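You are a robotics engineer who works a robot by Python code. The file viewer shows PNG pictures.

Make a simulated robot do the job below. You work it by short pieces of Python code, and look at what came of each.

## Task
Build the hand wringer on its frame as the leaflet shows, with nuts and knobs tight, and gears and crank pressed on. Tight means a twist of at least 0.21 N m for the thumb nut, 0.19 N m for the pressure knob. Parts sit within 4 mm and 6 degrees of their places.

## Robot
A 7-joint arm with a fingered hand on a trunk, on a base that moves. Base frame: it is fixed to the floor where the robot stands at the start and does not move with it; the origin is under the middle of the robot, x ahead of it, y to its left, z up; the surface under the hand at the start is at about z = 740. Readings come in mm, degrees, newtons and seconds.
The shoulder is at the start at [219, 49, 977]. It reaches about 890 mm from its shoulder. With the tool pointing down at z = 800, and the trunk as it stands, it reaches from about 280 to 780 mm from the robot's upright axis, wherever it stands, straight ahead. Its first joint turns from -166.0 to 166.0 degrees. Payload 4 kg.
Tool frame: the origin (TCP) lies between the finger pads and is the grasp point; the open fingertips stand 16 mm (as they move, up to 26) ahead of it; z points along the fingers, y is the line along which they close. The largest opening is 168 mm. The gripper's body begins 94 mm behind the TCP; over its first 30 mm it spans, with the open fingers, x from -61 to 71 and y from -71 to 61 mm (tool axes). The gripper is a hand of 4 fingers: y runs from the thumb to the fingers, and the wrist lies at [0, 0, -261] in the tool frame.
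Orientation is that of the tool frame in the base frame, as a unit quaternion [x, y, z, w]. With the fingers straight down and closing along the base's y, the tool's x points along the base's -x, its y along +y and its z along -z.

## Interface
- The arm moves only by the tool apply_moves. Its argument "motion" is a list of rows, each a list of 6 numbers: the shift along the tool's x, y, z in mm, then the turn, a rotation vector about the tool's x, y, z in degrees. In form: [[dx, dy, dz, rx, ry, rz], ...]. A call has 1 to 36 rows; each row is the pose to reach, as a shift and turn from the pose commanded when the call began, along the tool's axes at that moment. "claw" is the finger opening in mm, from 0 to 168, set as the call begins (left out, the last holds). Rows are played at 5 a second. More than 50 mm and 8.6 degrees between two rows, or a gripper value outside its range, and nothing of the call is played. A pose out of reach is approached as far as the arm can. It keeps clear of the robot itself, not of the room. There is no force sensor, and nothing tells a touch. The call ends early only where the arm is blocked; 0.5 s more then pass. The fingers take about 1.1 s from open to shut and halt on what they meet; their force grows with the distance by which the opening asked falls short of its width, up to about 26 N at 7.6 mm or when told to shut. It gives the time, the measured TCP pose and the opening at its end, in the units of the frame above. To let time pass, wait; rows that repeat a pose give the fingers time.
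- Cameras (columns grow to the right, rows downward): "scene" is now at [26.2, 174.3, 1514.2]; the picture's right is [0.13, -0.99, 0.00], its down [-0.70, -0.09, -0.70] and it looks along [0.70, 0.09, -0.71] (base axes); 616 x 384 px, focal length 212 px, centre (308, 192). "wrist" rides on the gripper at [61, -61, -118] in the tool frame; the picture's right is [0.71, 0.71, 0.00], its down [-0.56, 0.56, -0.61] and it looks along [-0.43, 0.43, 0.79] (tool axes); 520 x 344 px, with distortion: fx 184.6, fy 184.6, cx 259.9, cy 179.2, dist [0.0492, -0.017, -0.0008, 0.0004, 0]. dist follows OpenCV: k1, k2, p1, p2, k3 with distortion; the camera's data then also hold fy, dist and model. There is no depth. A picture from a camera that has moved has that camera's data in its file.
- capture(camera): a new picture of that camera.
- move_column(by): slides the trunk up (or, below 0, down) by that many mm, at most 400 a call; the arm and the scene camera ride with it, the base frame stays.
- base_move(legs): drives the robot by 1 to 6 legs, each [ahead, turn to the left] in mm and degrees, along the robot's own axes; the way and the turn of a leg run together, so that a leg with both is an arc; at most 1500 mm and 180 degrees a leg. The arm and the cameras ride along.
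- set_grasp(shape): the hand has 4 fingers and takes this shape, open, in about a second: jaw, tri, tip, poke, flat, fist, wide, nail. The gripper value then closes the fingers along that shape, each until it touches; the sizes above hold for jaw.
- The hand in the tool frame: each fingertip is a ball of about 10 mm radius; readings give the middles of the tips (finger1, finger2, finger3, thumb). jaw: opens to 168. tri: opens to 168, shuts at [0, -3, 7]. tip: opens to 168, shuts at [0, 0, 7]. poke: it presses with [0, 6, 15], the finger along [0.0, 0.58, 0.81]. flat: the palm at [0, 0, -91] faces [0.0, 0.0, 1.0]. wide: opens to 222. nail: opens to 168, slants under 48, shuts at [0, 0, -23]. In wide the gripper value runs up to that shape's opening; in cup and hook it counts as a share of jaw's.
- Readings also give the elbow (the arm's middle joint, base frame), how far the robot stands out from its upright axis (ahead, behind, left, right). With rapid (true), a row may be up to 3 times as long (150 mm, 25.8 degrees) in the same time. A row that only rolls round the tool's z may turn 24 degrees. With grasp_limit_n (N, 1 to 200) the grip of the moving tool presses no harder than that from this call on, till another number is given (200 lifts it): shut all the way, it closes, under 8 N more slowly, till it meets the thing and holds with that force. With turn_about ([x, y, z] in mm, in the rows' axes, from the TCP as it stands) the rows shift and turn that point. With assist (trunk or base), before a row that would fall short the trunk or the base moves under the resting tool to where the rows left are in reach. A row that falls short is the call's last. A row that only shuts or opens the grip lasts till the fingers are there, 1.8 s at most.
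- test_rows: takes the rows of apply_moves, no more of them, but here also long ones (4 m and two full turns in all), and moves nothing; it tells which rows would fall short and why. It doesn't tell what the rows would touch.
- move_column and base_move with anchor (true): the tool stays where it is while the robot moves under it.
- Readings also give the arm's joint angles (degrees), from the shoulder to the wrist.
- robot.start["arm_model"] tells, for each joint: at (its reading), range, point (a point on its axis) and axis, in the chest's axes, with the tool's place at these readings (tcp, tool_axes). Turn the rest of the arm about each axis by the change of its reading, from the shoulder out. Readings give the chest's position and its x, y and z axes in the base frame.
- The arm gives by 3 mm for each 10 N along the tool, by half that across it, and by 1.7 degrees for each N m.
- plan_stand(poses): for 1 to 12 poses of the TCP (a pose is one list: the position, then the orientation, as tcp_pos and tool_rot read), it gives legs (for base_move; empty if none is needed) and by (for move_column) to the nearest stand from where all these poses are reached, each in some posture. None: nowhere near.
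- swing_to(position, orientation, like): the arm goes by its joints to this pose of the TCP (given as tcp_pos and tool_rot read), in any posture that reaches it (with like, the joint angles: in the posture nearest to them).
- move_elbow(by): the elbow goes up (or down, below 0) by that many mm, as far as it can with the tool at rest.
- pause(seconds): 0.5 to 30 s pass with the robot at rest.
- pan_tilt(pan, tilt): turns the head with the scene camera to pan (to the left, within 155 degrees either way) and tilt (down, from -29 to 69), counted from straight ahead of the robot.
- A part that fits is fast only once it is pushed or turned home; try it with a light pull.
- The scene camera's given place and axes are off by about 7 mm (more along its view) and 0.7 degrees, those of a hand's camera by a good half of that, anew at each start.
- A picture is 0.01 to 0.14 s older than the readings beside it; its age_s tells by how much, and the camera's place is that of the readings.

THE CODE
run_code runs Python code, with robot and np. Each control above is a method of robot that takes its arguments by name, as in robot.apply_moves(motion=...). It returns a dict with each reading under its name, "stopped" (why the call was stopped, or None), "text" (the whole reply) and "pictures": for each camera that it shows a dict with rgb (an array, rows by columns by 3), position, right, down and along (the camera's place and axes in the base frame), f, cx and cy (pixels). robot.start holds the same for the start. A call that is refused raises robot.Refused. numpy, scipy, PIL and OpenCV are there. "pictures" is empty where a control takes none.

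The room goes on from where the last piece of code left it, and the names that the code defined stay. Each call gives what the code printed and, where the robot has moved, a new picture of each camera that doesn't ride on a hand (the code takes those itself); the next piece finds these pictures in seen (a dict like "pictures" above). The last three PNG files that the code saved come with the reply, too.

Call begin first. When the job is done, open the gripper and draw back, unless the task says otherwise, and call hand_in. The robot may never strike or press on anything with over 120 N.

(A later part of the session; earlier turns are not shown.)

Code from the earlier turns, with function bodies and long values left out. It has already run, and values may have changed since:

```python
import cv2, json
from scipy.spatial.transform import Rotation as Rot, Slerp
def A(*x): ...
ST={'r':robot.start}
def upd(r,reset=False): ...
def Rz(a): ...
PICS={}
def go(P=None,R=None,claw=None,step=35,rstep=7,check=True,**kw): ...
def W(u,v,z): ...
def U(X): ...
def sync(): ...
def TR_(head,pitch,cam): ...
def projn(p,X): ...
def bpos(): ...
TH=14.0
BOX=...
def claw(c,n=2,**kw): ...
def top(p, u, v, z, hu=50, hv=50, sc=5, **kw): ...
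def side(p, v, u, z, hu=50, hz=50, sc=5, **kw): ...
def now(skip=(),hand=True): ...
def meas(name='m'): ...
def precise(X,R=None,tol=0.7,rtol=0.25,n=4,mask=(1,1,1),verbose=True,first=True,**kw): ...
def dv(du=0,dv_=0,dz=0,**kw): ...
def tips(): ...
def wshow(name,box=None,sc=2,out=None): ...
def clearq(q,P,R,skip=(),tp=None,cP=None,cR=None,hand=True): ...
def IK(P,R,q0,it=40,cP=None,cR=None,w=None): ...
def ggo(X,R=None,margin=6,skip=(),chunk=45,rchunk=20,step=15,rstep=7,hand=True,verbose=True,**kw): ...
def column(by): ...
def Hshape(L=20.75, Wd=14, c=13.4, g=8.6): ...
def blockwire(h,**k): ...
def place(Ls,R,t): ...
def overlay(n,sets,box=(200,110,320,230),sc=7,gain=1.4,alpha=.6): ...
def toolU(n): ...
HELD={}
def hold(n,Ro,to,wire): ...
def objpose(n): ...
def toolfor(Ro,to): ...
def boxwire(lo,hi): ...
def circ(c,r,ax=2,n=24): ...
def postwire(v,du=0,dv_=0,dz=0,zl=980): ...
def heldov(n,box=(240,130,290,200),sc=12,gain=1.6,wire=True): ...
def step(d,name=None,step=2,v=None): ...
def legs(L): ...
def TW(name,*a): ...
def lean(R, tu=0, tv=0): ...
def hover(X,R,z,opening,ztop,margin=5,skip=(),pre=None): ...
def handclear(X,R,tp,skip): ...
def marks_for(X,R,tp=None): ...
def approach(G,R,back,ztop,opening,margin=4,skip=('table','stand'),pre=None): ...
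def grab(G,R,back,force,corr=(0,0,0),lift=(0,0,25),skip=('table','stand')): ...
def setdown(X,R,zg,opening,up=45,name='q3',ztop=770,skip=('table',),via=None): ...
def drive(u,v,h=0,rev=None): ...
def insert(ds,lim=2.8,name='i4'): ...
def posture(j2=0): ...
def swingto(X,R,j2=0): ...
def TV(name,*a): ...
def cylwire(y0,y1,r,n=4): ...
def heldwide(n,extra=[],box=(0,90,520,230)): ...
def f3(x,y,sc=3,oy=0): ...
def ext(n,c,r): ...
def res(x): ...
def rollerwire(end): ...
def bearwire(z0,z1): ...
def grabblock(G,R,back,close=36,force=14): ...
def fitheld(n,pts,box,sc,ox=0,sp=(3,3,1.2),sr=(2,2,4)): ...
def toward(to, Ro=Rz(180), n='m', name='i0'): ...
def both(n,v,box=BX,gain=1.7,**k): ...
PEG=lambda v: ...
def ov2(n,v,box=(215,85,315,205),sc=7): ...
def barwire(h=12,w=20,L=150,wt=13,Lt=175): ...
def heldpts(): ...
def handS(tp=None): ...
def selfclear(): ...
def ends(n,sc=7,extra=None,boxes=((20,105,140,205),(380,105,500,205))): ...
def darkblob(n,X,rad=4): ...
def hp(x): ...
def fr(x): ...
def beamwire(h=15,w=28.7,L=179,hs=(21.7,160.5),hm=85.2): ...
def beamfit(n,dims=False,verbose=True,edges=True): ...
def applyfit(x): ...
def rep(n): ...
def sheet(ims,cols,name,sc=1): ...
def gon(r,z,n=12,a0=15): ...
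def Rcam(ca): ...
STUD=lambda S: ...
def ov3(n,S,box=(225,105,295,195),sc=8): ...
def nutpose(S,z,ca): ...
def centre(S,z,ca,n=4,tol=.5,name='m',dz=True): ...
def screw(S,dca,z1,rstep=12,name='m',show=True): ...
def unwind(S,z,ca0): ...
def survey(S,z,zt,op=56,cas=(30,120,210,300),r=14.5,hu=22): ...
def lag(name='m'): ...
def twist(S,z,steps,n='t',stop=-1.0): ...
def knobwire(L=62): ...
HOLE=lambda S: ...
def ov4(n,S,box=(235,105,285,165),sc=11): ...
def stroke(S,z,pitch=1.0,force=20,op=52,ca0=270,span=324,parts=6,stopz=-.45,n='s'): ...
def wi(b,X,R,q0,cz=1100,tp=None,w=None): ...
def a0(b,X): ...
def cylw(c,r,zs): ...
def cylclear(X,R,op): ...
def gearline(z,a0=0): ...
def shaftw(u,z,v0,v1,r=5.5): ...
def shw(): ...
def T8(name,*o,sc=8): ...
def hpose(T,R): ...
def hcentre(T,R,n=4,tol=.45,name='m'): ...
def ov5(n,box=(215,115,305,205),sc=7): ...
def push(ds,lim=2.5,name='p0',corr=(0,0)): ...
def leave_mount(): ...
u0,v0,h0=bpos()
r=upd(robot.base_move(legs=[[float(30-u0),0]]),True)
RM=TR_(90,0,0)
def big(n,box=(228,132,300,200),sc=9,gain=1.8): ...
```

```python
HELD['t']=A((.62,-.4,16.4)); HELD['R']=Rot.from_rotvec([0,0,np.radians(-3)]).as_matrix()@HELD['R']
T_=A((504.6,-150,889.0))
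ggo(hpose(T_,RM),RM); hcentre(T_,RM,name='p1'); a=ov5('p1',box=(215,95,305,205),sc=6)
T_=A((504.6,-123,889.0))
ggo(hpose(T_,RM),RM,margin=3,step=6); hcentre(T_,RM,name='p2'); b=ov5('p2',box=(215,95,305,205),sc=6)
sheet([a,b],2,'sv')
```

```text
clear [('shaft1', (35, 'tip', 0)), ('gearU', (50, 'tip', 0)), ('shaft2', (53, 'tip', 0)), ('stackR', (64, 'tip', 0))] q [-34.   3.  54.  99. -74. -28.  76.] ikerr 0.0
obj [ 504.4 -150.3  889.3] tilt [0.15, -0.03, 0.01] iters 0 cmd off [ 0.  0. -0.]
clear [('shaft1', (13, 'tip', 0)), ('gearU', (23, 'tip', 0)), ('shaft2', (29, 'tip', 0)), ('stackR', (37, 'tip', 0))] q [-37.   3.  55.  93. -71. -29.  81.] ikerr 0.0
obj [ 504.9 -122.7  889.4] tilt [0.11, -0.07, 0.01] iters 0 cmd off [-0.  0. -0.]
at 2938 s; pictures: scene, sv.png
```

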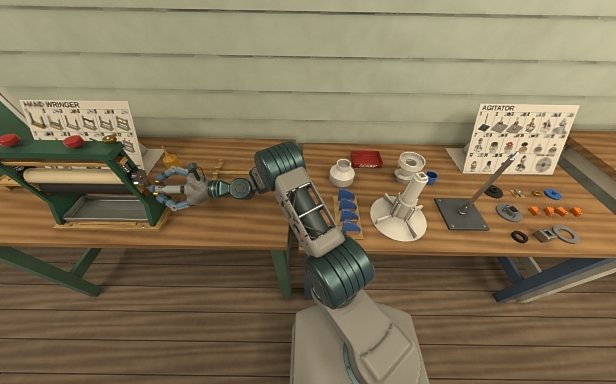

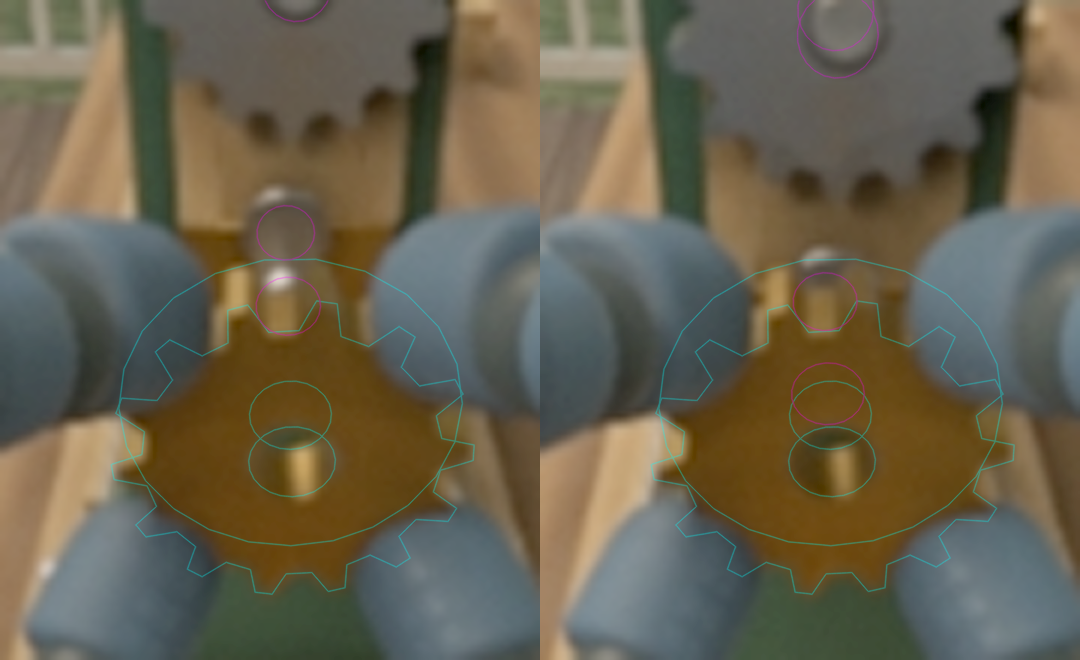

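```python
RM2=Rot.from_rotvec(W(0,1,0)*np.radians(7)).as_matrix()@RM
T_=A((504.4,-121,888.9))
ggo(hpose(T_,RM2),RM2,margin=3,step=6,rstep=4); hcentre(T_,RM2,name='p2',tol=.35); a=ov5('p2',box=(215,95,305,205),sc=6)
ok=push([2,2,2,2,2,2],lim=3,name='p3'); b=ov5('p3',box=(215,95,305,205),sc=6)
sheet([a,b],2,'sv')
```

```text
clear [('shaft1', (13, 'tip', 0)), ('gearU', (22, 'tip', 0)), ('shaft2', (27, 'tip', 0)), ('stackR', (36, 'tip', 0))] q [-37.   4.  56.  93. -71. -28.  88.] ikerr 0.0
obj [ 504.1 -120.4  888.9] tilt [-0.06, 0.33, 0.11] iters 2 cmd off [-0.4 -0.2  0.3]
obj [ 505.3 -118.3  889.2] meas-cmd [1.3 0.9 0.1] rot [-0.02, 0.1, 0.09] grip 41.1
obj [ 504.7 -117.1  888.9] meas-cmd [ 0.7  0.1 -0.3] rot [0.03, 0.07, 0.06] grip 41.0
obj [ 505.1 -116.   890.4] meas-cmd [ 1.1 -0.8  1.3] rot [0.06, 0.04, -0.01] grip 41.2
obj [ 504.5 -115.4  890. ] meas-cmd [ 0.4 -2.2  0.9] rot [0.07, 0.06, -0.12] grip 41.3
obj [ 504.6 -113.5  889.9] meas-cmd [ 0.4 -2.3  0.8] rot [0.06, 0.13, -0.17] grip 41.3
obj [ 505.1 -113.1  889.8] meas-cmd [ 1.  -3.9  0.6] rot [0.24, 0.13, -0.18] grip 41.2
resistance 13 N
at 2950 s; pictures: scene, sv.png
```

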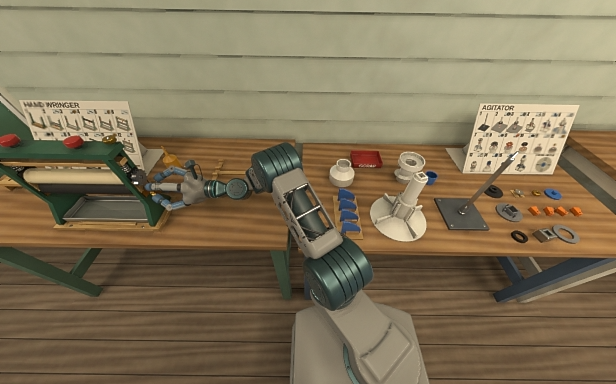

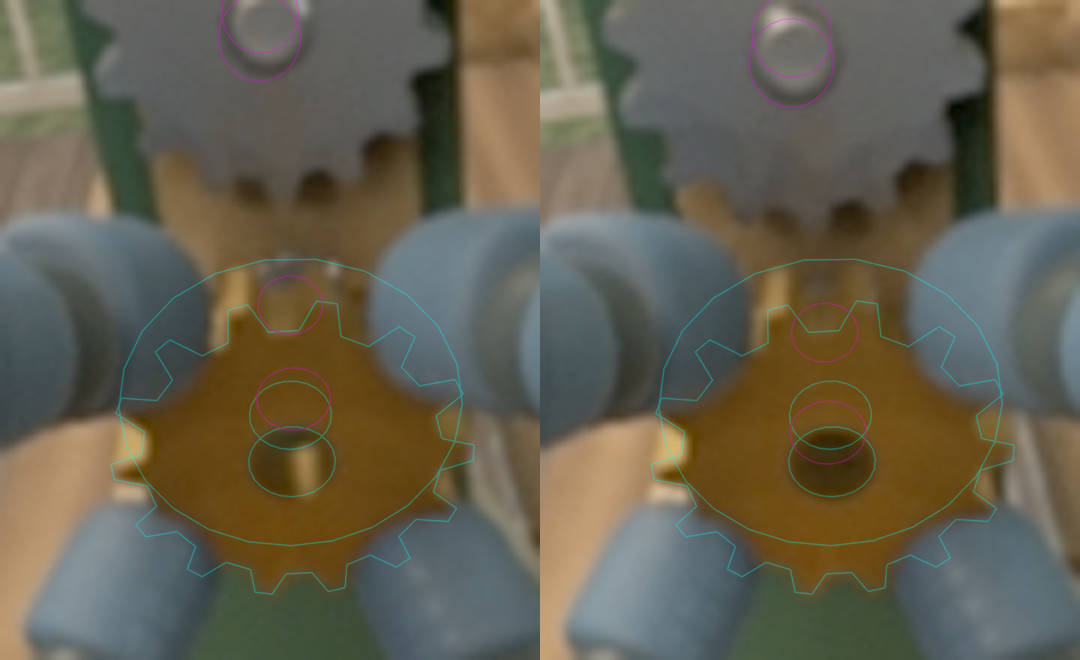

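```python
ok=push([0,1,1,1.5,1.5],lim=6,name='p4',corr=(.6,1.0)); b=ov5('p4',box=(215,95,305,205),sc=6)
sheet([b,big('p4')],2,'sv')
```

```text
obj [ 505.2 -109.6  891.1] meas-cmd [ 0.5 -0.4  0.9] rot [0.14, 0.11, -0.01] grip 41.2
obj [ 504.9 -106.9  891. ] meas-cmd [0.2 1.3 0.9] rot [-0.02, 0.07, -0.03] grip 41.2
obj [ 505.3 -106.4  891.2] meas-cmd [0.7 0.8 1.1] rot [0.02, 0.09, -0.03] grip 41.2
obj [ 505.5 -106.5  890.3] meas-cmd [ 0.8 -0.8  0.1] rot [0.07, 0.11, -0.01] grip 41.2
obj [ 505.1 -104.8  891.2] meas-cmd [ 0.5 -0.6  1. ] rot [0.06, 0.13, 0.03] grip 41.2
at 2956 s; pictures: scene, sv.png
```

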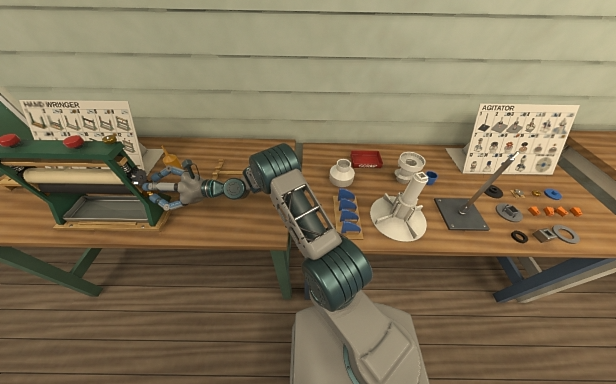

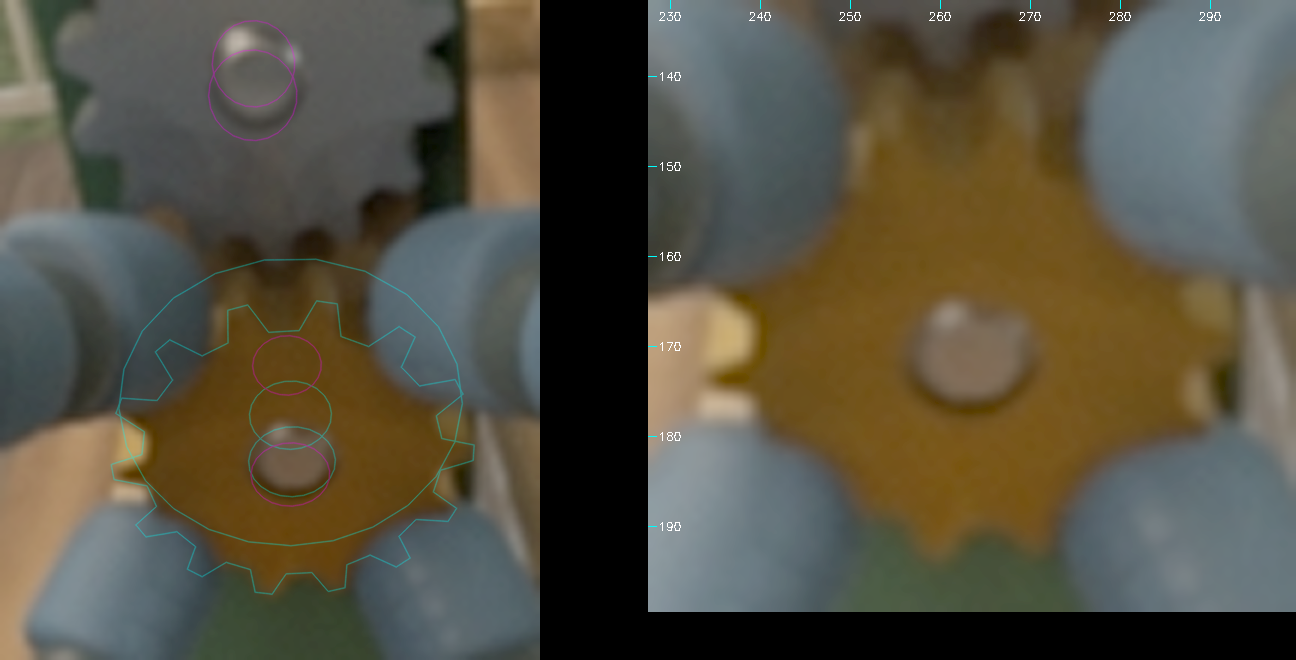

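```python
ok=push([2,2,1.5],lim=4,name='p5',corr=(.4,.6)); b=ov5('p5',box=(215,95,305,205),sc=6)
sheet([b,big('p5',box=(228,115,300,195))],2,'sv')
```

```text
obj [ 505.4 -101.4  891.1] meas-cmd [0.3 0.8 0.3] rot [-0.01, 0.1, 0.09] grip 41.2
obj [ 505.1 -100.8  891.3] meas-cmd [ 0.1 -0.6  0.6] rot [0.04, 0.08, 0.08] grip 41.2
obj [506.  -99.6 891.6] meas-cmd [ 0.9 -0.9  0.8] rot [-0.06, 0.07, 0.06] grip 41.2
at 2960 s; pictures: scene, sv.png
```

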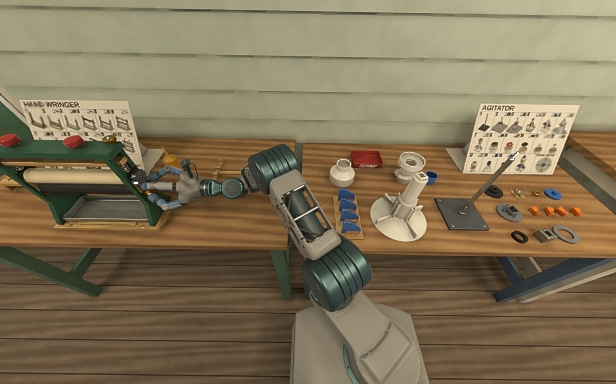

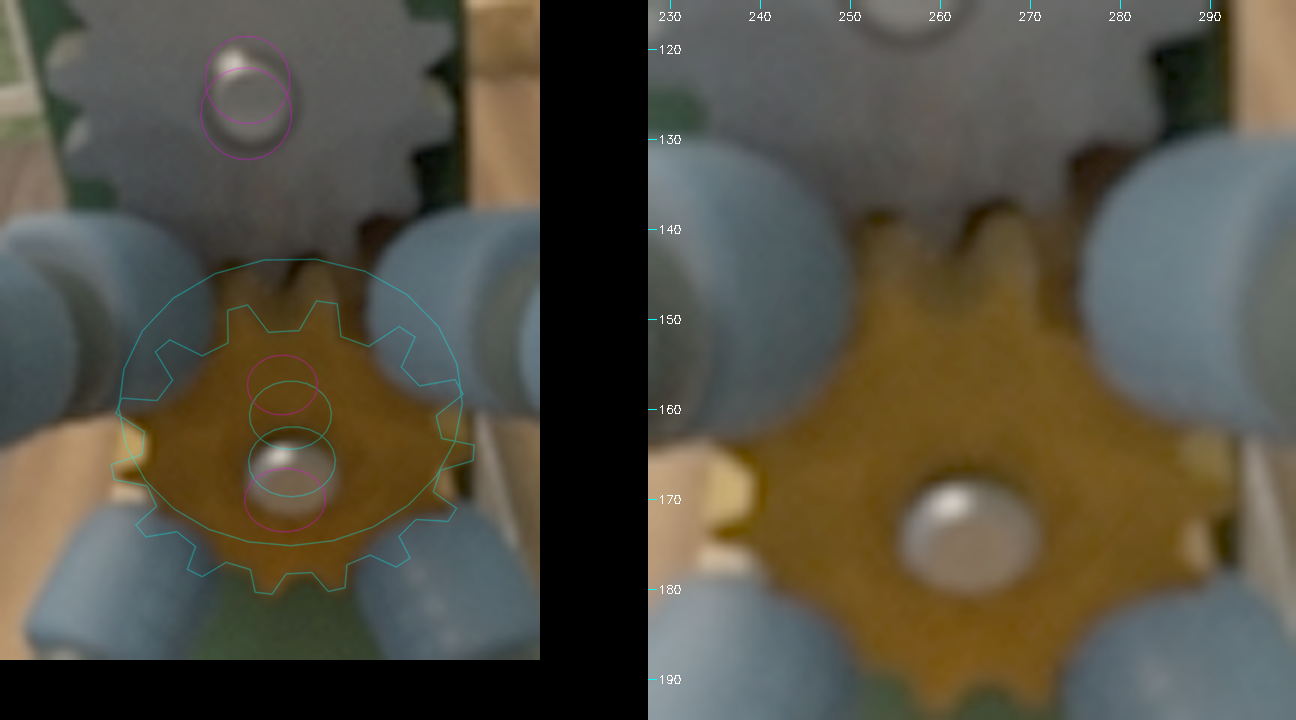

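```python
ok=push([2,1.5],lim=2.5,name='p5',corr=(.3,.4))
print(U(ST['P']))
claw(54,n=4); HELD.clear()
dv(0,-30,0,step=8,quiet=True,check=False)
LC=A((505.4,0,891.2))
go(W(LC[0],-146,LC[2]),RM,quiet=True); claw(17,n=4,grasp_limit_n=200)
Pm,Rm=precise((LC[0],-146,LC[2]),RM,n=3,tol=.5); print(ST['r']['fingertips'])
sheet([big('m',box=(215,95,305,195),sc=6),side('m',-108,505,912,45,55,6)],2,'sv')
```

```text
obj [506.  -97.4 891.5] meas-cmd [ 0.7 -0.7  0.3] rot [-0.05, 0.13, 0.09] grip 41.2
obj [505.4 -95.3 891.7] meas-cmd [ 0.1 -0.1  0.5] rot [-0.03, 0.12, 0.14] grip 41.1
[ 505.1 -111.6  890.5]
at [ 505.6 -146.2  890.4] err [ 0.2 -0.2 -0.8] rot [-0.15, 0.0, -0.09] iters 2 cmd off [-1.4  0.1  0.5]
[[16.9, -0.1, 6.6], [-0.3, 18.2, 7.4], [-18.6, -0.6, 7.0], [0.5, -17.8, 6.9]]
at 2972 s; pictures: scene, sv.png
```

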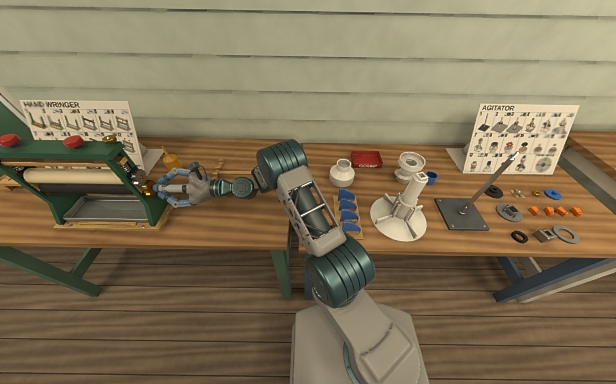

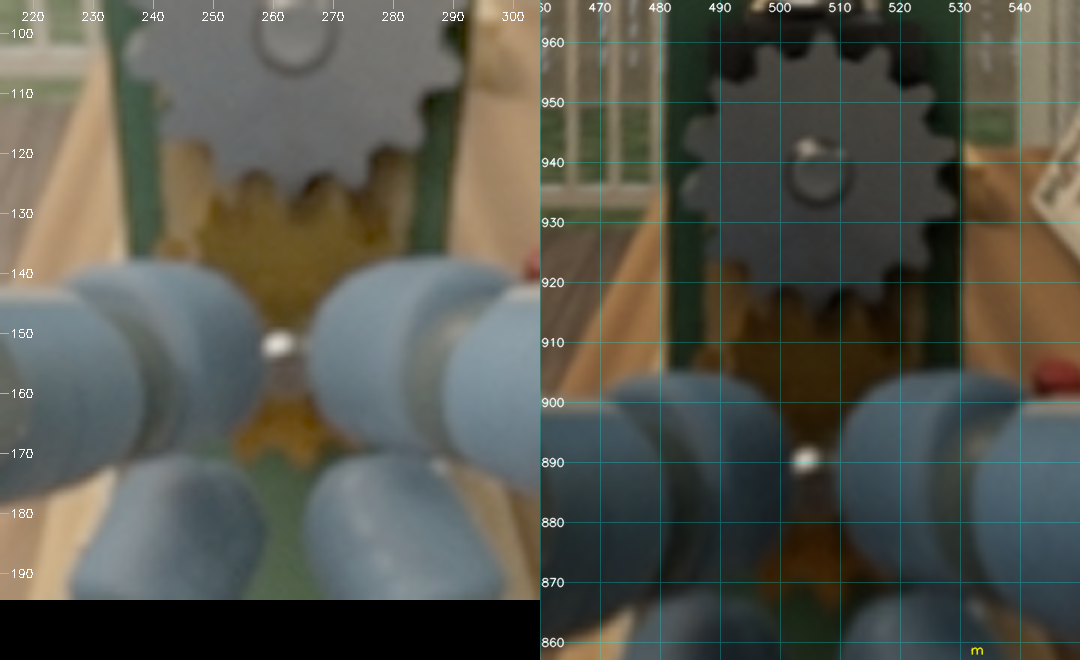

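```python
dv(.3,0,.7,quiet=True,check=False)
ok=push([8,6,4,3,3,3,3,3,3,3,3,2,2,2],lim=12,name='p6')
print(ST['r']['fingertips'])
sheet([big('p6',box=(215,95,305,195),sc=6)],1,'sv')
```

```text
tcp [ 505.  -138.5  890.4] meas-cmd [ 0.6 -0.6 -2. ] rot [-0.23, 0.08, -0.25] grip 17.0
tcp [ 504.8 -131.4  891.8] meas-cmd [ 0.4  0.5 -0.6] rot [-0.26, 0.12, -0.25] grip 17.0
tcp [ 504.5 -127.9  892.6] meas-cmd [ 0.2 -0.   0.2] rot [-0.24, 0.08, -0.22] grip 17.0
tcp [ 504.  -125.5  892.6] meas-cmd [-0.4 -0.6  0.3] rot [-0.18, -0.02, -0.17] grip 17.0
tcp [ 504.1 -122.8  891.3] meas-cmd [-0.2 -0.9 -1. ] rot [-0.2, 0.02, -0.17] grip 17.1
tcp [ 504.8 -119.9  892.5] meas-cmd [ 0.4 -1.   0.1] rot [-0.12, 0.03, -0.14] grip 17.1
tcp [ 505.  -117.1  891.8] meas-cmd [ 0.7 -1.2 -0.5] rot [-0.14, 0.04, -0.13] grip 17.1
tcp [ 506.  -115.7  892. ] meas-cmd [ 1.7 -2.8 -0.4] rot [-0.06, 0.04, -0.07] grip 18.2
tcp [ 506.1 -116.7  892.2] meas-cmd [ 1.7 -6.8 -0.2] rot [-0.11, 0.18, 0.15] grip 16.1
tcp [ 506.5 -115.8  893.4] meas-cmd [ 2.2 -8.9  1. ] rot [-0.19, 0.23, -0.03] grip 16.6
tcp [ 507.4 -116.2  893.2] meas-cmd [  3.1 -12.3   0.8] rot [-0.48, 0.24, -0.21] grip 17.4
resistance 41 N
[[18.4, 0.3, 6.3], [-0.9, 17.8, 6.7], [-17.9, -0.1, 6.6], [1.0, -18.0, 6.2]]
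at 2986 s; pictures: scene, sv.png
```

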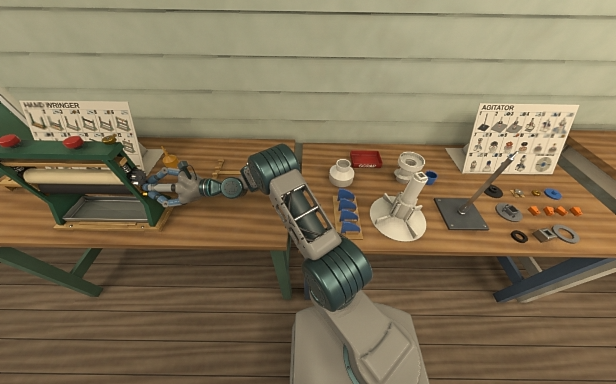

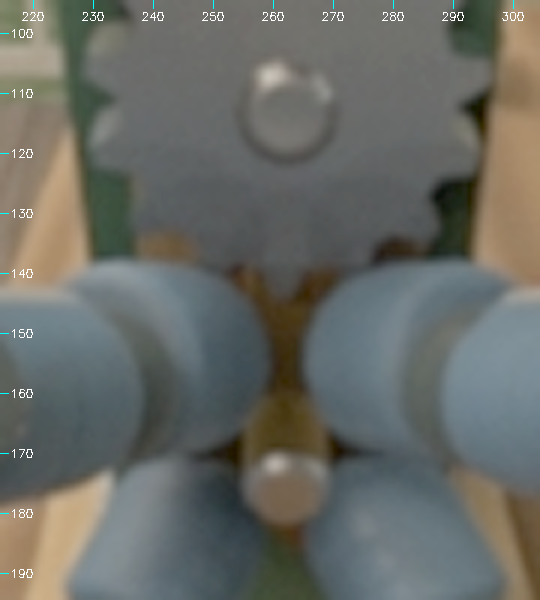

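```python
dv(0,-14,0,step=4,quiet=True,check=False); dv(0,-30,0,step=8,quiet=True,check=False)
claw(100,n=4)
ggo((505,-150,891),RM,margin=4); meas('p7')
BOX['gearL']=((481,-100,866),(531,-85,916))
a=big('p7',box=(215,85,305,185),sc=6)
R90=TR_(90,0,90)
ggo((505,-150,912),R90,margin=6); meas('p8')
sheet([a,big('p8',box=(205,105,320,205),sc=6)],2,'sv')
```

```text
clear [('gearU', (35, 'tip', 0)), ('shaft1', (42, 'tip', 0)), ('shaft2', (43, 'tip', 0)), ('stackR', (50, 'tip', 0))] q [-35.   2.  54.  95. -72. -28.  80.] ikerr 0.0
clear [('shaft1', (34, 'tip', 0)), ('gearU', (36, 'tip', 0)), ('gearL', (36, 'tip', 0)), ('shaft2', (46, 'tip', 0))] q [-27. -10.  50.  96. -67. -30.  -5.] ikerr 0.0
at 2997 s; pictures: scene, sv.png
```

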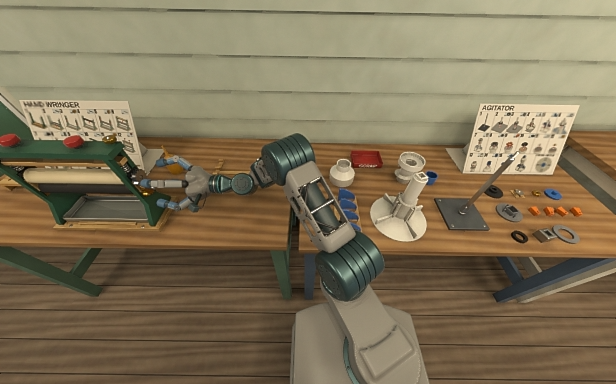

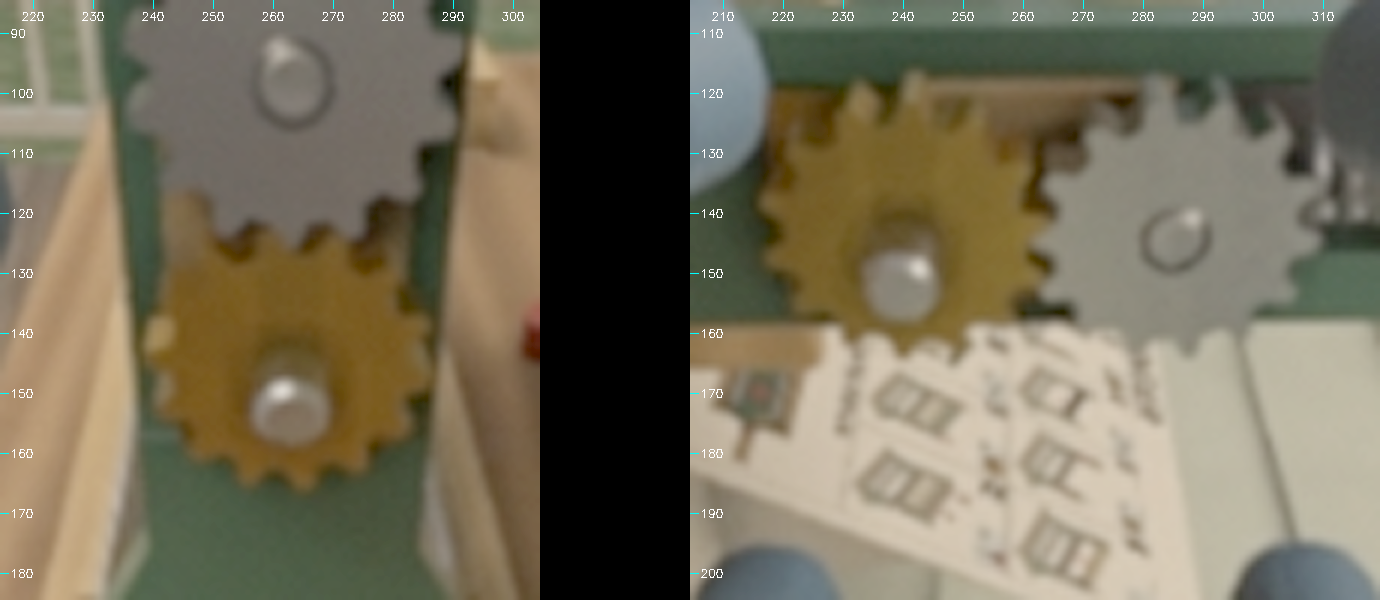

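```python
ggo((505.4,-150,891.2),RM,margin=6,verbose=False); claw(51,n=4)
precise((505.4,-125,891.0),RM,n=3,tol=.5,step=8)
ok=push([6,5,3,2,2,2],lim=2,name='p9')
r=claw(0,n=5,grasp_limit_n=18); print(r['grip_width'],r['fingertips'])
Pm,Rm=meas('p9'); print(U(Pm),U(Pm-ST['P']))
push([-1.5,-1.5,-1],lim=99,name='p10')
sheet([big('p9',box=(215,95,305,205),sc=6),big('p10',box=(215,95,305,205),sc=6)],2,'sv')
```

```text
at [ 505.7 -126.7  890.9] err [ 0.3 -1.7 -0.1] rot [0.11, 0.08, 0.03] iters 2 cmd off [-0.6 -1.3 -0.8]
tcp [ 504.8 -120.3  889.7] meas-cmd [ 0.   0.  -0.5] rot [-0.03, -0.18, 0.13] grip 50.1
tcp [ 504.1 -115.   890.6] meas-cmd [-0.7  0.3  0.4] rot [-0.03, -0.07, 0.2] grip 50.1
tcp [ 504.8 -112.2  889.4] meas-cmd [-0.   0.1 -0.9] rot [0.0, -0.07, 0.2] grip 50.1
tcp [ 503.7 -110.2  890.1] meas-cmd [-1.1  0.  -0.1] rot [-0.01, -0.03, 0.23] grip 50.1
tcp [ 503.1 -108.6  890. ] meas-cmd [-1.7 -0.3 -0.3] rot [0.05, -0.09, 0.21] grip 50.1
tcp [ 504.6 -106.4  889.5] meas-cmd [-0.2 -0.1 -0.7] rot [-0.05, -0.07, 0.16] grip 50.1
38.0 [[21.1, 0.4, 4.7], [0.4, 22.2, 3.6], [-22.9, -0.1, 3.7], [-0.1, -21.7, 2.6]]
[ 507.  -110.5  890. ] [ 2.2 -4.3 -0.2]
tcp [ 506.9 -110.6  890. ] meas-cmd [ 2.1 -2.8 -0.3] rot [0.17, -0.12, 0.1] grip 37.7
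tcp [ 506.8 -110.7  890. ] meas-cmd [ 2.  -1.4 -0.2] rot [0.1, -0.11, 0.22] grip 37.3
tcp [ 506.9 -111.1  889.8] meas-cmd [ 2.1 -0.9 -0.4] rot [-0.09, -0.14, 0.01] grip 37.3
at 3021 s; pictures: scene, sv.png
```

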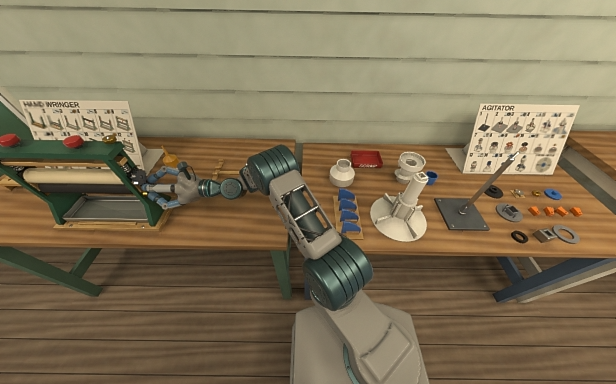

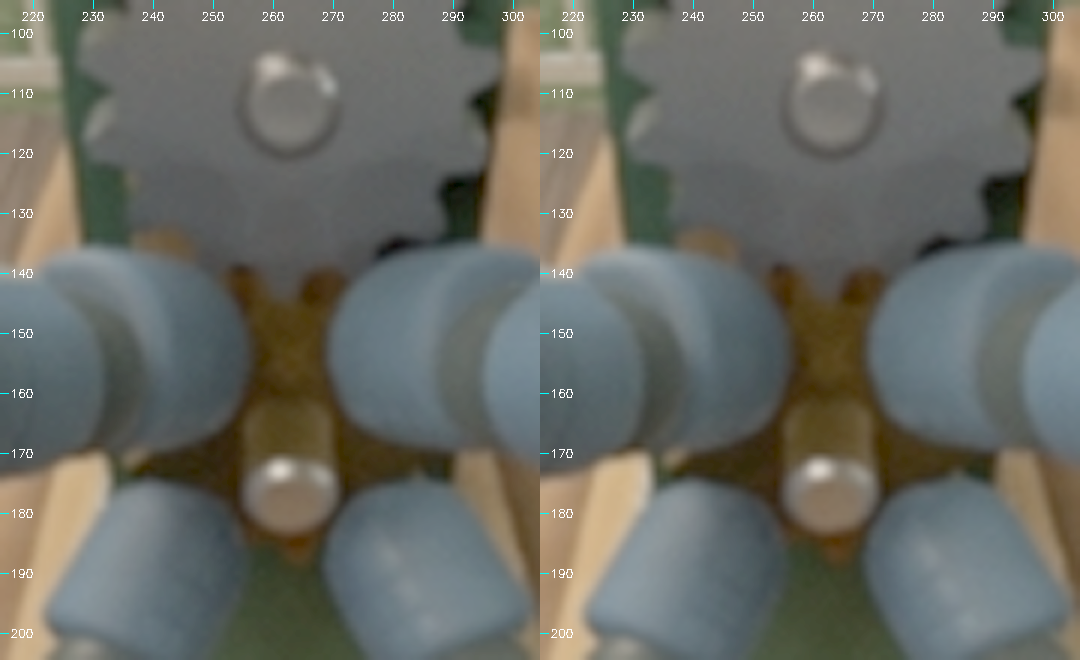

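```python
claw(50,n=5); 
Pm,Rm=precise((505.8,-112,890.5),RM,n=3,tol=.5,step=8,first=False)
ok=push([3,2,2,1.5,1],lim=1.6,name='p9')
print(tips())
r=claw(0,n=5,grasp_limit_n=16); print(r['grip_width'],r['fingertips'])
Pm,Rm=meas('p9'); print(U(Pm),U(Pm-ST['P']))
sheet([big('p9',box=(215,95,305,205),sc=6)],1,'sv')
```

```text
at [ 506.3 -111.6  892. ] err [0.5 0.4 1.5] rot [0.14, 0.15, 0.1] iters 2 cmd off [-0.7  0.1  0.1]
tcp [ 506.4 -109.5  891.3] meas-cmd [ 1.3 -0.6  0.7] rot [0.33, -0.0, 0.27] grip 50.6
tcp [ 504.1 -107.6  890.7] meas-cmd [-1.  -0.7  0.2] rot [0.33, -0.04, 0.26] grip 50.6
tcp [ 505.3 -104.5  889.4] meas-cmd [ 0.2  0.4 -1.2] rot [0.32, -0.0, 0.29] grip 50.6
tcp [ 505.8 -102.2  890.5] meas-cmd [ 0.7  1.2 -0.1] rot [0.32, 0.03, 0.3] grip 50.6
tcp [ 505.5 -101.9  890.3] meas-cmd [ 0.4  0.5 -0.3] rot [0.3, 0.03, 0.27] grip 50.6
[[528.2 -94.6 914.6]
 [528.9 -93.9 865.9]
 [479.2 -94.6 865. ]
 [479.6 -94.6 914.8]]
41.8 [[27.8, 0.1, 5.9], [0.0, 29.4, 5.9], [-30.2, 0.6, 7.4], [-0.2, -28.1, 6.2]]
[ 505.  -101.4  890.3] [-0.1  1.  -0.3]
at 3033 s; pictures: scene, sv.png
```

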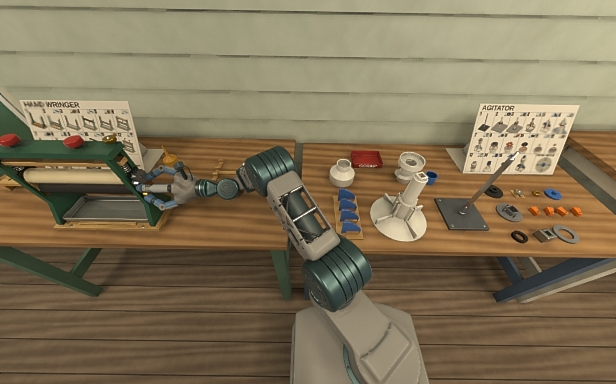

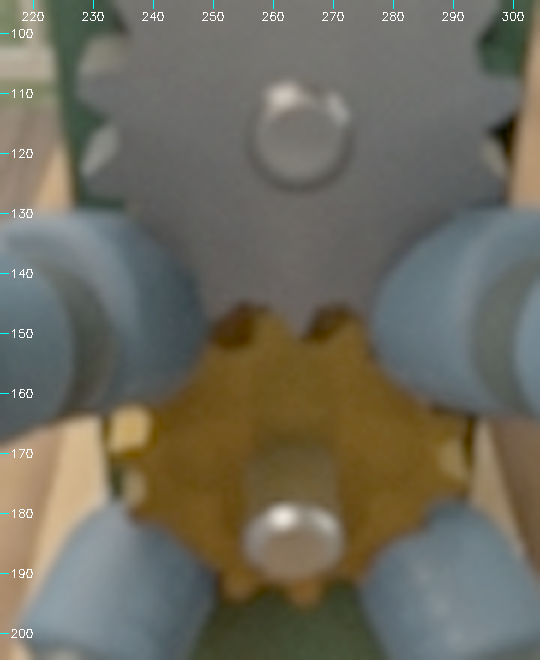

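```python
push([-1.2,-1.2,-1.2],lim=99,name='p10'); print(ST['r']['fingertips'])
sheet([big('p9',box=(215,95,305,205),sc=6),big('p10',box=(215,95,305,205),sc=6)],2,'sv')
```

```text
tcp [ 505.  -101.5  890.2] meas-cmd [-0.2  2.  -0.3] rot [0.0, 0.02, -0.14] grip 41.2
tcp [ 504.5 -102.   890.2] meas-cmd [-0.7  2.8 -0.4] rot [0.03, 0.01, -0.13] grip 41.7
tcp [ 504.5 -102.2  890.2] meas-cmd [-0.7  3.8 -0.4] rot [-0.01, 0.02, -0.21] grip 41.6
[[28.8, -0.4, 5.9], [0.0, 29.4, 5.9], [-30.2, 0.6, 7.4], [-0.2, -28.1, 6.2]]
at 3036 s; pictures: scene, sv.png
```

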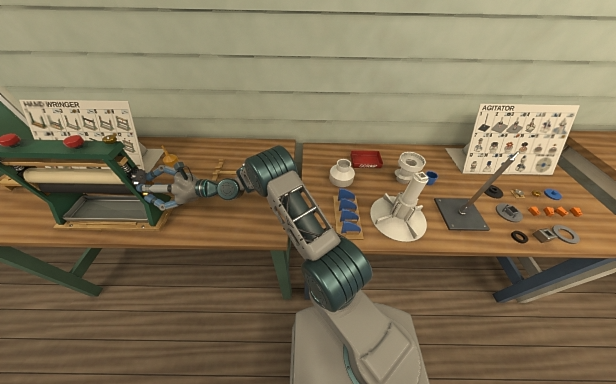

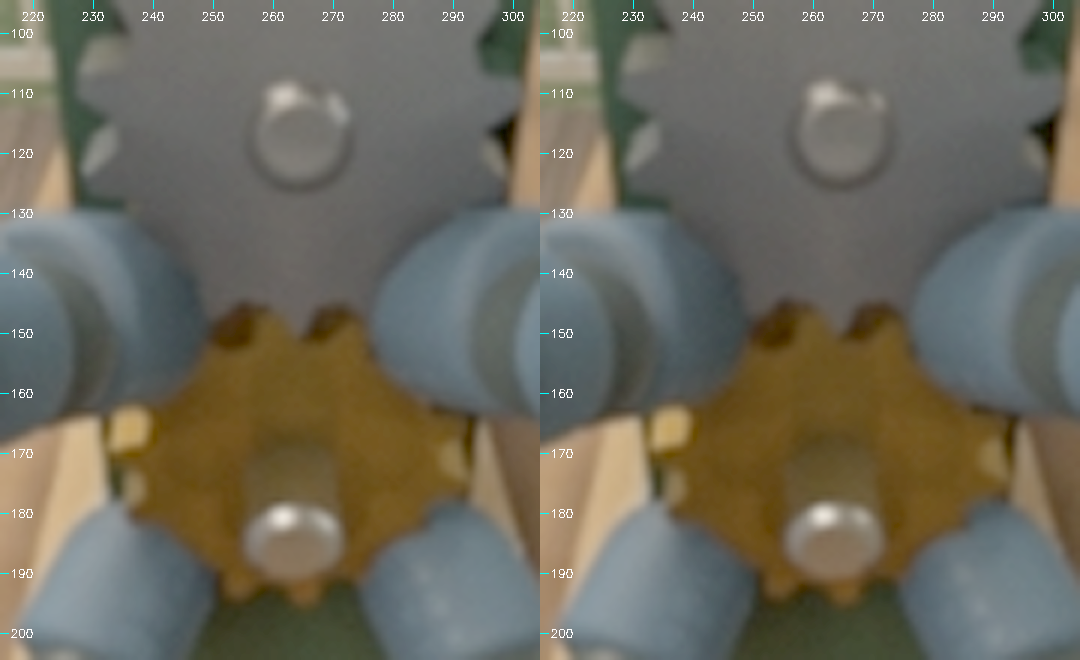

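```python
dv(0,3.2,0,step=2,quiet=True,check=False); claw(49,n=5)
dv(0,-14,0,step=4,quiet=True,check=False); dv(0,-36,0,step=9,quiet=True,check=False); claw(70,n=3)
meas('p11'); a=big('p11',box=(215,85,305,185),sc=6)
print('mount stand',bpos())
leave_mount()
sheet([a],1,'sv')
```

```text
mount stand (np.float64(28.601063519952895), np.float64(-776.4841203563197), 0.09999999999999964)
t 3053.5 tcp [ 588.7 -329.5 1079.5] err [-0.5 -0.3 -0.1] rot err 0.0 grip 69.5 J [-46.6, 14.9, -9.0, 111.3, -3.1, 62.8, 111.6] 
chest 1093.2 [-577.0, 13.0]
like [  0.  -0. -31. 117.   0.  84. -45.] 0.2 clear 120
t 3060.6 tcp [ 652.  -638.6 1135. ] err [-0.2 -1.   0. ] rot err 0.4 grip 69.5 J [1.3, -1.3, -30.8, 117.0, -1.4, 83.8, -43.7]
at 3061 s; pictures: scene, sv.png
```

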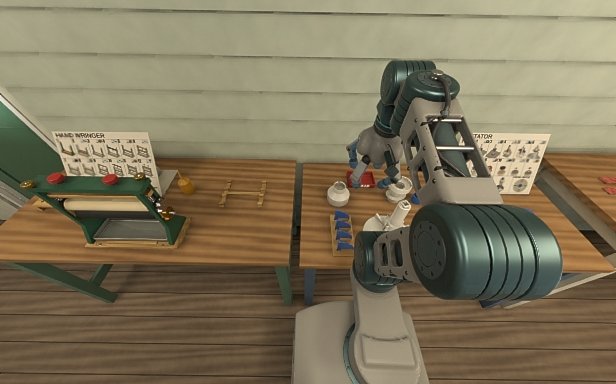

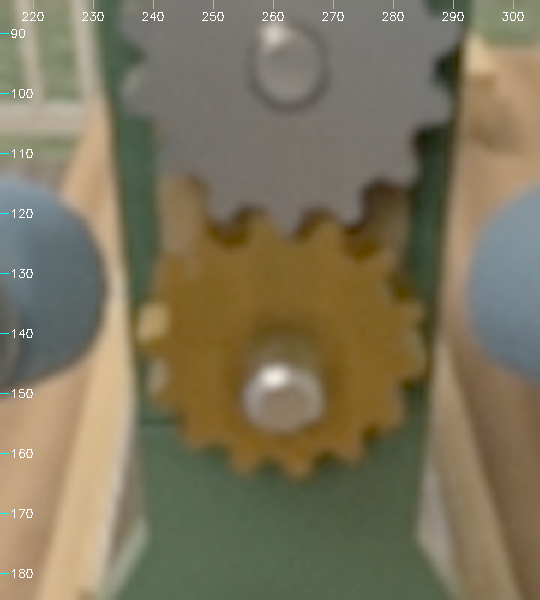

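```python
drive(32,190,0,rev=False)
u0,v0,h0=bpos(); now()
r=upd(robot.base_move(legs=[[float(130-u0),0]]),True); sync(); print(bpos(),r['stopped']); now()
```

```text
t 3074.2 tcp [ 422.3  290.1 1133.2] err [ 0.2  0.3 -1.5] rot err 0.2 grip 69.5 J [0.0, 0.5, -31.0, 117.2, -0.3, 83.8, -45.3] 
stand [ 28.8 178.    0.4]
clear [('knobL', (50, 'tip', 0)), ('nutL', (52, 'tip', 0)), ('studL', (63, 'tip', 0)), ('beamF', (68, 'tip', 0))] q [  0.  -0. -31. 118.  -1.  84. -45.] ikerr 0.1
t 3076.2 tcp [ 519.   317.1 1134.6] err [ 0.2 -0.1 -0.2] rot err 0.0 grip 69.5 J [0.0, 0.5, -31.0, 117.2, -0.3, 83.8, -45.3] 
(np.float64(127.75143975665726), np.float64(179.21765995599085), 0.1999999999999993) None
clear [('knobL', (45, 'tip', 0)), ('nutL', (54, 'shoulder', 0)), ('beamF', (56, 'link1', 0)), ('roller1', (64, 'link1', 0))] q [ -1.   1. -31. 117.   0.  84. -46.] ikerr 0.2
at 3076 s; pictures: scene
```

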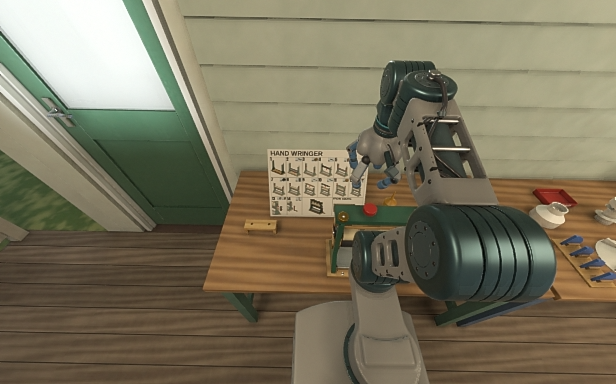

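```python
q=A(ST['r']['joint angles'])
RC=Rcam(96.2)
for X,R in [((670,183,1135),TR_(0,88,135)),((670,183,1135),RC),((665,183,1050),RC),((660,183,980),RC),((650,183,920),RC),((640,183,850),RC),((634,183,800),RC),((633.5,183,758),RC)]:
    q,e=IK(W(*X),R,q,100); c=sorted(clearq(q,W(*X),R,('table','crank'),None).items(),key=lambda t:t[1][0]); print(X,q.round(),'e %.1f'%e,c[:5])
```

```text
(670, 183, 1135) [-3.  5. -4. 93.  0. 88. -2.] e 0.3 [('nutL', (53, 'shoulder')), ('beamF', (57, 'link1')), ('studL', (65, 'shoulder')), ('roller1', (65, 'link1')), ('roller2', (65, 'link1'))]
(670, 183, 1135) [-8. 10. -1. 91.  5. 91. 31.] e 0.3 [('nutL', (53, 'shoulder')), ('beamF', (57, 'link1')), ('upL', (62, 'link1')), ('roller1', (65, 'link1')), ('roller2', (65, 'link1'))]
(665, 183, 1050) [ -9.  13.  -2. 108.  -0.  74.  35.] e 0.1 [('nutL', (51, 'shoulder')), ('beamF', (57, 'link1')), ('upL', (62, 'link1')), ('studL', (65, 'shoulder')), ('roller1', (65, 'link1'))]
(660, 183, 980) [ -9.  14.   1. 119.   0.  59.  34.] e 0.1 [('nutL', (51, 'shoulder')), ('beamF', (56, 'fing')), ('upL', (57, 'fing')), ('studL', (65, 'shoulder')), ('roller1', (66, 'link1'))]
(650, 183, 920) [ -9.  14.   6. 127.   0.  47.  34.] e 0.1 [('upL', (47, 'fing')), ('nutL', (51, 'shoulder')), ('roller2', (53, 'fing')), ('stackL', (54, 'fing')), ('beamF', (58, 'link1'))]
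(640, 183, 850) [ -9.  14.  16. 133.   0.  31.  34.] e 0.2 [('footL', (34, 'tip')), ('upL', (37, 'fing')), ('roller1', (43, 'fing')), ('stackL', (44, 'fing')), ('roller2', (46, 'fing'))]
(634, 183, 800) [ -9.  14.  25. 134.   0.  21.  34.] e 0.0 [('footL', (7, 'fing')), ('base', (23, 'tip')), ('upL', (32, 'fing')), ('roller1', (41, 'fing')), ('stackL', (41, 'fing'))]
(633.5, 183, 758) [ -9.  14.  35. 132.   0.  13.  34.] e 0.0 [('base', (0, 'tip')), ('footL', (2, 'fing')), ('stand', (22, 'tip')), ('leaf', (23, 'tip')), ('upL', (31, 'fing'))]
at 3076 s; pictures: none, as the robot has not moved
```

```python
claw(46,n=3)
ggo((670,183,1135),TR_(0,88,135),margin=20,verbose=False)
ggo((670,183,1100),RC,margin=20,verbose=False)
ggo((662,183,980),RC,margin=20,step=20,verbose=False)
ggo((650,175,880),RC,margin=20,step=20)
meas('c0'); wshow('c0',sc=2.4)
sheet([top('c0',635,150,754,70,90,5,gain=1.5)],1,'sv')
```

```text
clear [('nutL', (51, 'shoulder', 0)), ('upL', (57, 'fing', 0)), ('beamF', (57, 'link1', 0)), ('crankh', (59, 'tip', 0))] q [ -4.   8.  12. 130.   0.  38.  35.] ikerr 0.0
at 3090 s; pictures: scene, c0.png, sv.png
```

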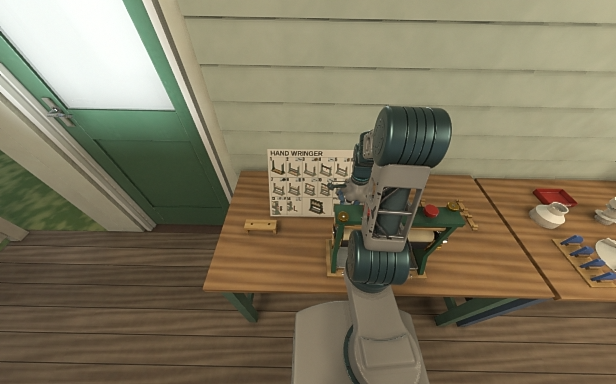

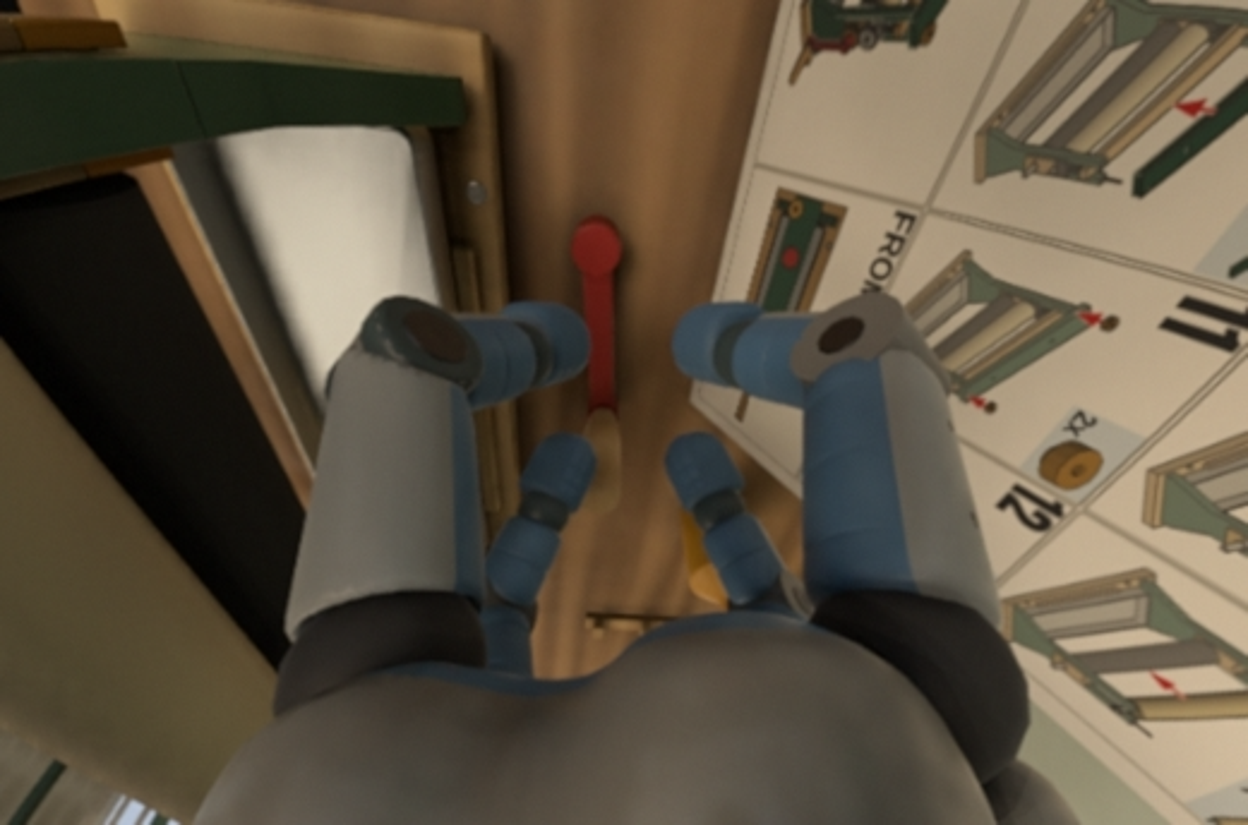

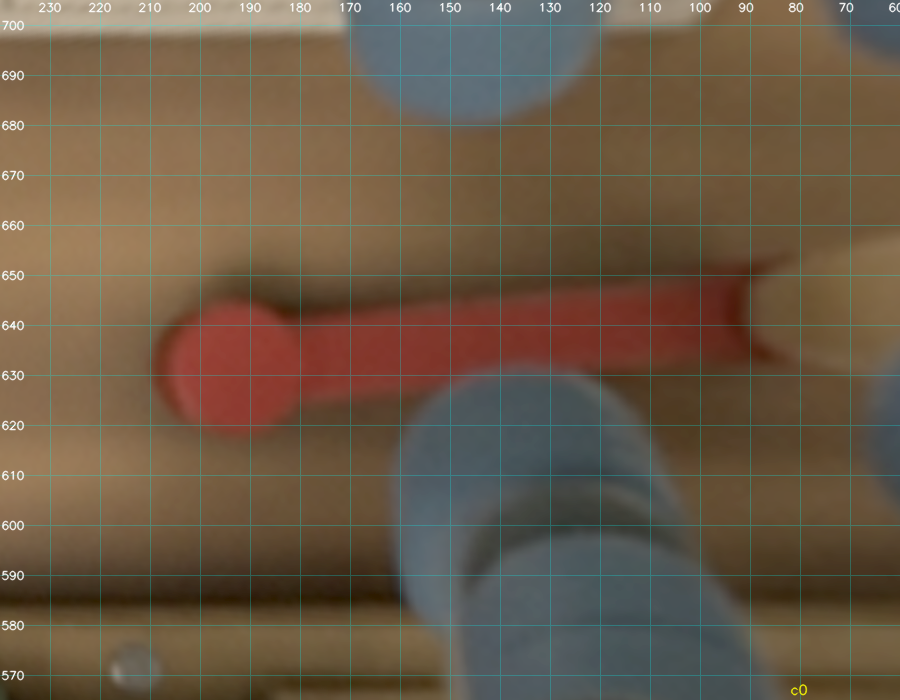

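```python
ggo((660,170,860),Rcam(35),margin=15,step=15); meas('c1')
ggo((640,200,820),Rcam(60),margin=8,step=15); meas('c2')
ggo((640,185,820),RC,margin=8,step=15); meas('c3')
def cyl(c,r,z0,z1,n=25):
    a=np.linspace(0,2*np.pi,n); return [np.c_[c[0]+r*np.cos(a),c[1]+r*np.sin(a),np.full(n,z)] for z in (z0,z1)]
def crankwire(H=19.5,a0=5,a1=13,L=112.5,hw=8,rh=13,rk=11,hk=90):
    return cyl((0,0),rh,0,H)+boxwire((rh-2,-hw,a0),(L,hw,a1))+cyl((L,0),rk,a1+3,hk)+cyl((0,0),6,0,0)
```

```text
clear [('crankh', (38, 'tip', 0)), ('leaf', (48, 'fing', 0)), ('nutL', (49, 'shoulder', 0)), ('roller1', (54, 'fing', 0))] q [-13.  22.  18. 127.  -0.  36.  91.] ikerr 0.0
clear [('roller1', (36, 'fing', 0)), ('crank', (37, 'tip', 0)), ('crankh', (40, 'fing', 0)), ('leaf', (44, 'fing', 0))] q [-13.  16.  22. 132.   0.  26.  71.] ikerr 0.0
clear [('footL', (27, 'tip', 0)), ('crank', (39, 'tip', 0)), ('upL', (44, 'fing', 0)), ('crankh', (46, 'tip', 0))] q [ -6.   8.  21. 133.   0.  26.  37.] ikerr 0.0
at 3099 s; pictures: scene
```

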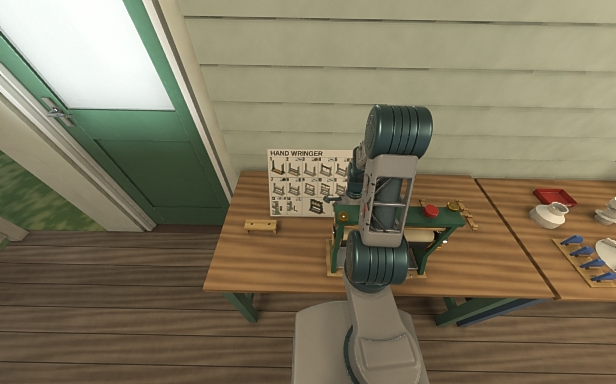

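```python
CR=crankwire()
def cov(n,Ro,to,wire=None,sc=5,pad=10,gain=1.7,alpha=.45):
    Ls=place(wire or CR,Ro,A(to)); uv=projn(PICS[n],np.concatenate(Ls)@Rz(TH).T)
    box=(int(uv[:,0].min()-pad),int(uv[:,1].min()-pad),int(uv[:,0].max()+pad),int(uv[:,1].max()+pad))
    return overlay(n,[(Ls,(0,255,255))],box=box,sc=sc,gain=gain,alpha=alpha)
Rc0=Rz(-84.2); tc0=(631.6,194.8,741)
sheet([cov(n,Rc0,tc0,sc=4) for n in ('c0','c1','c2','c3')],4,'sv')
```

```text
at 3099 s; pictures: sv.png
```

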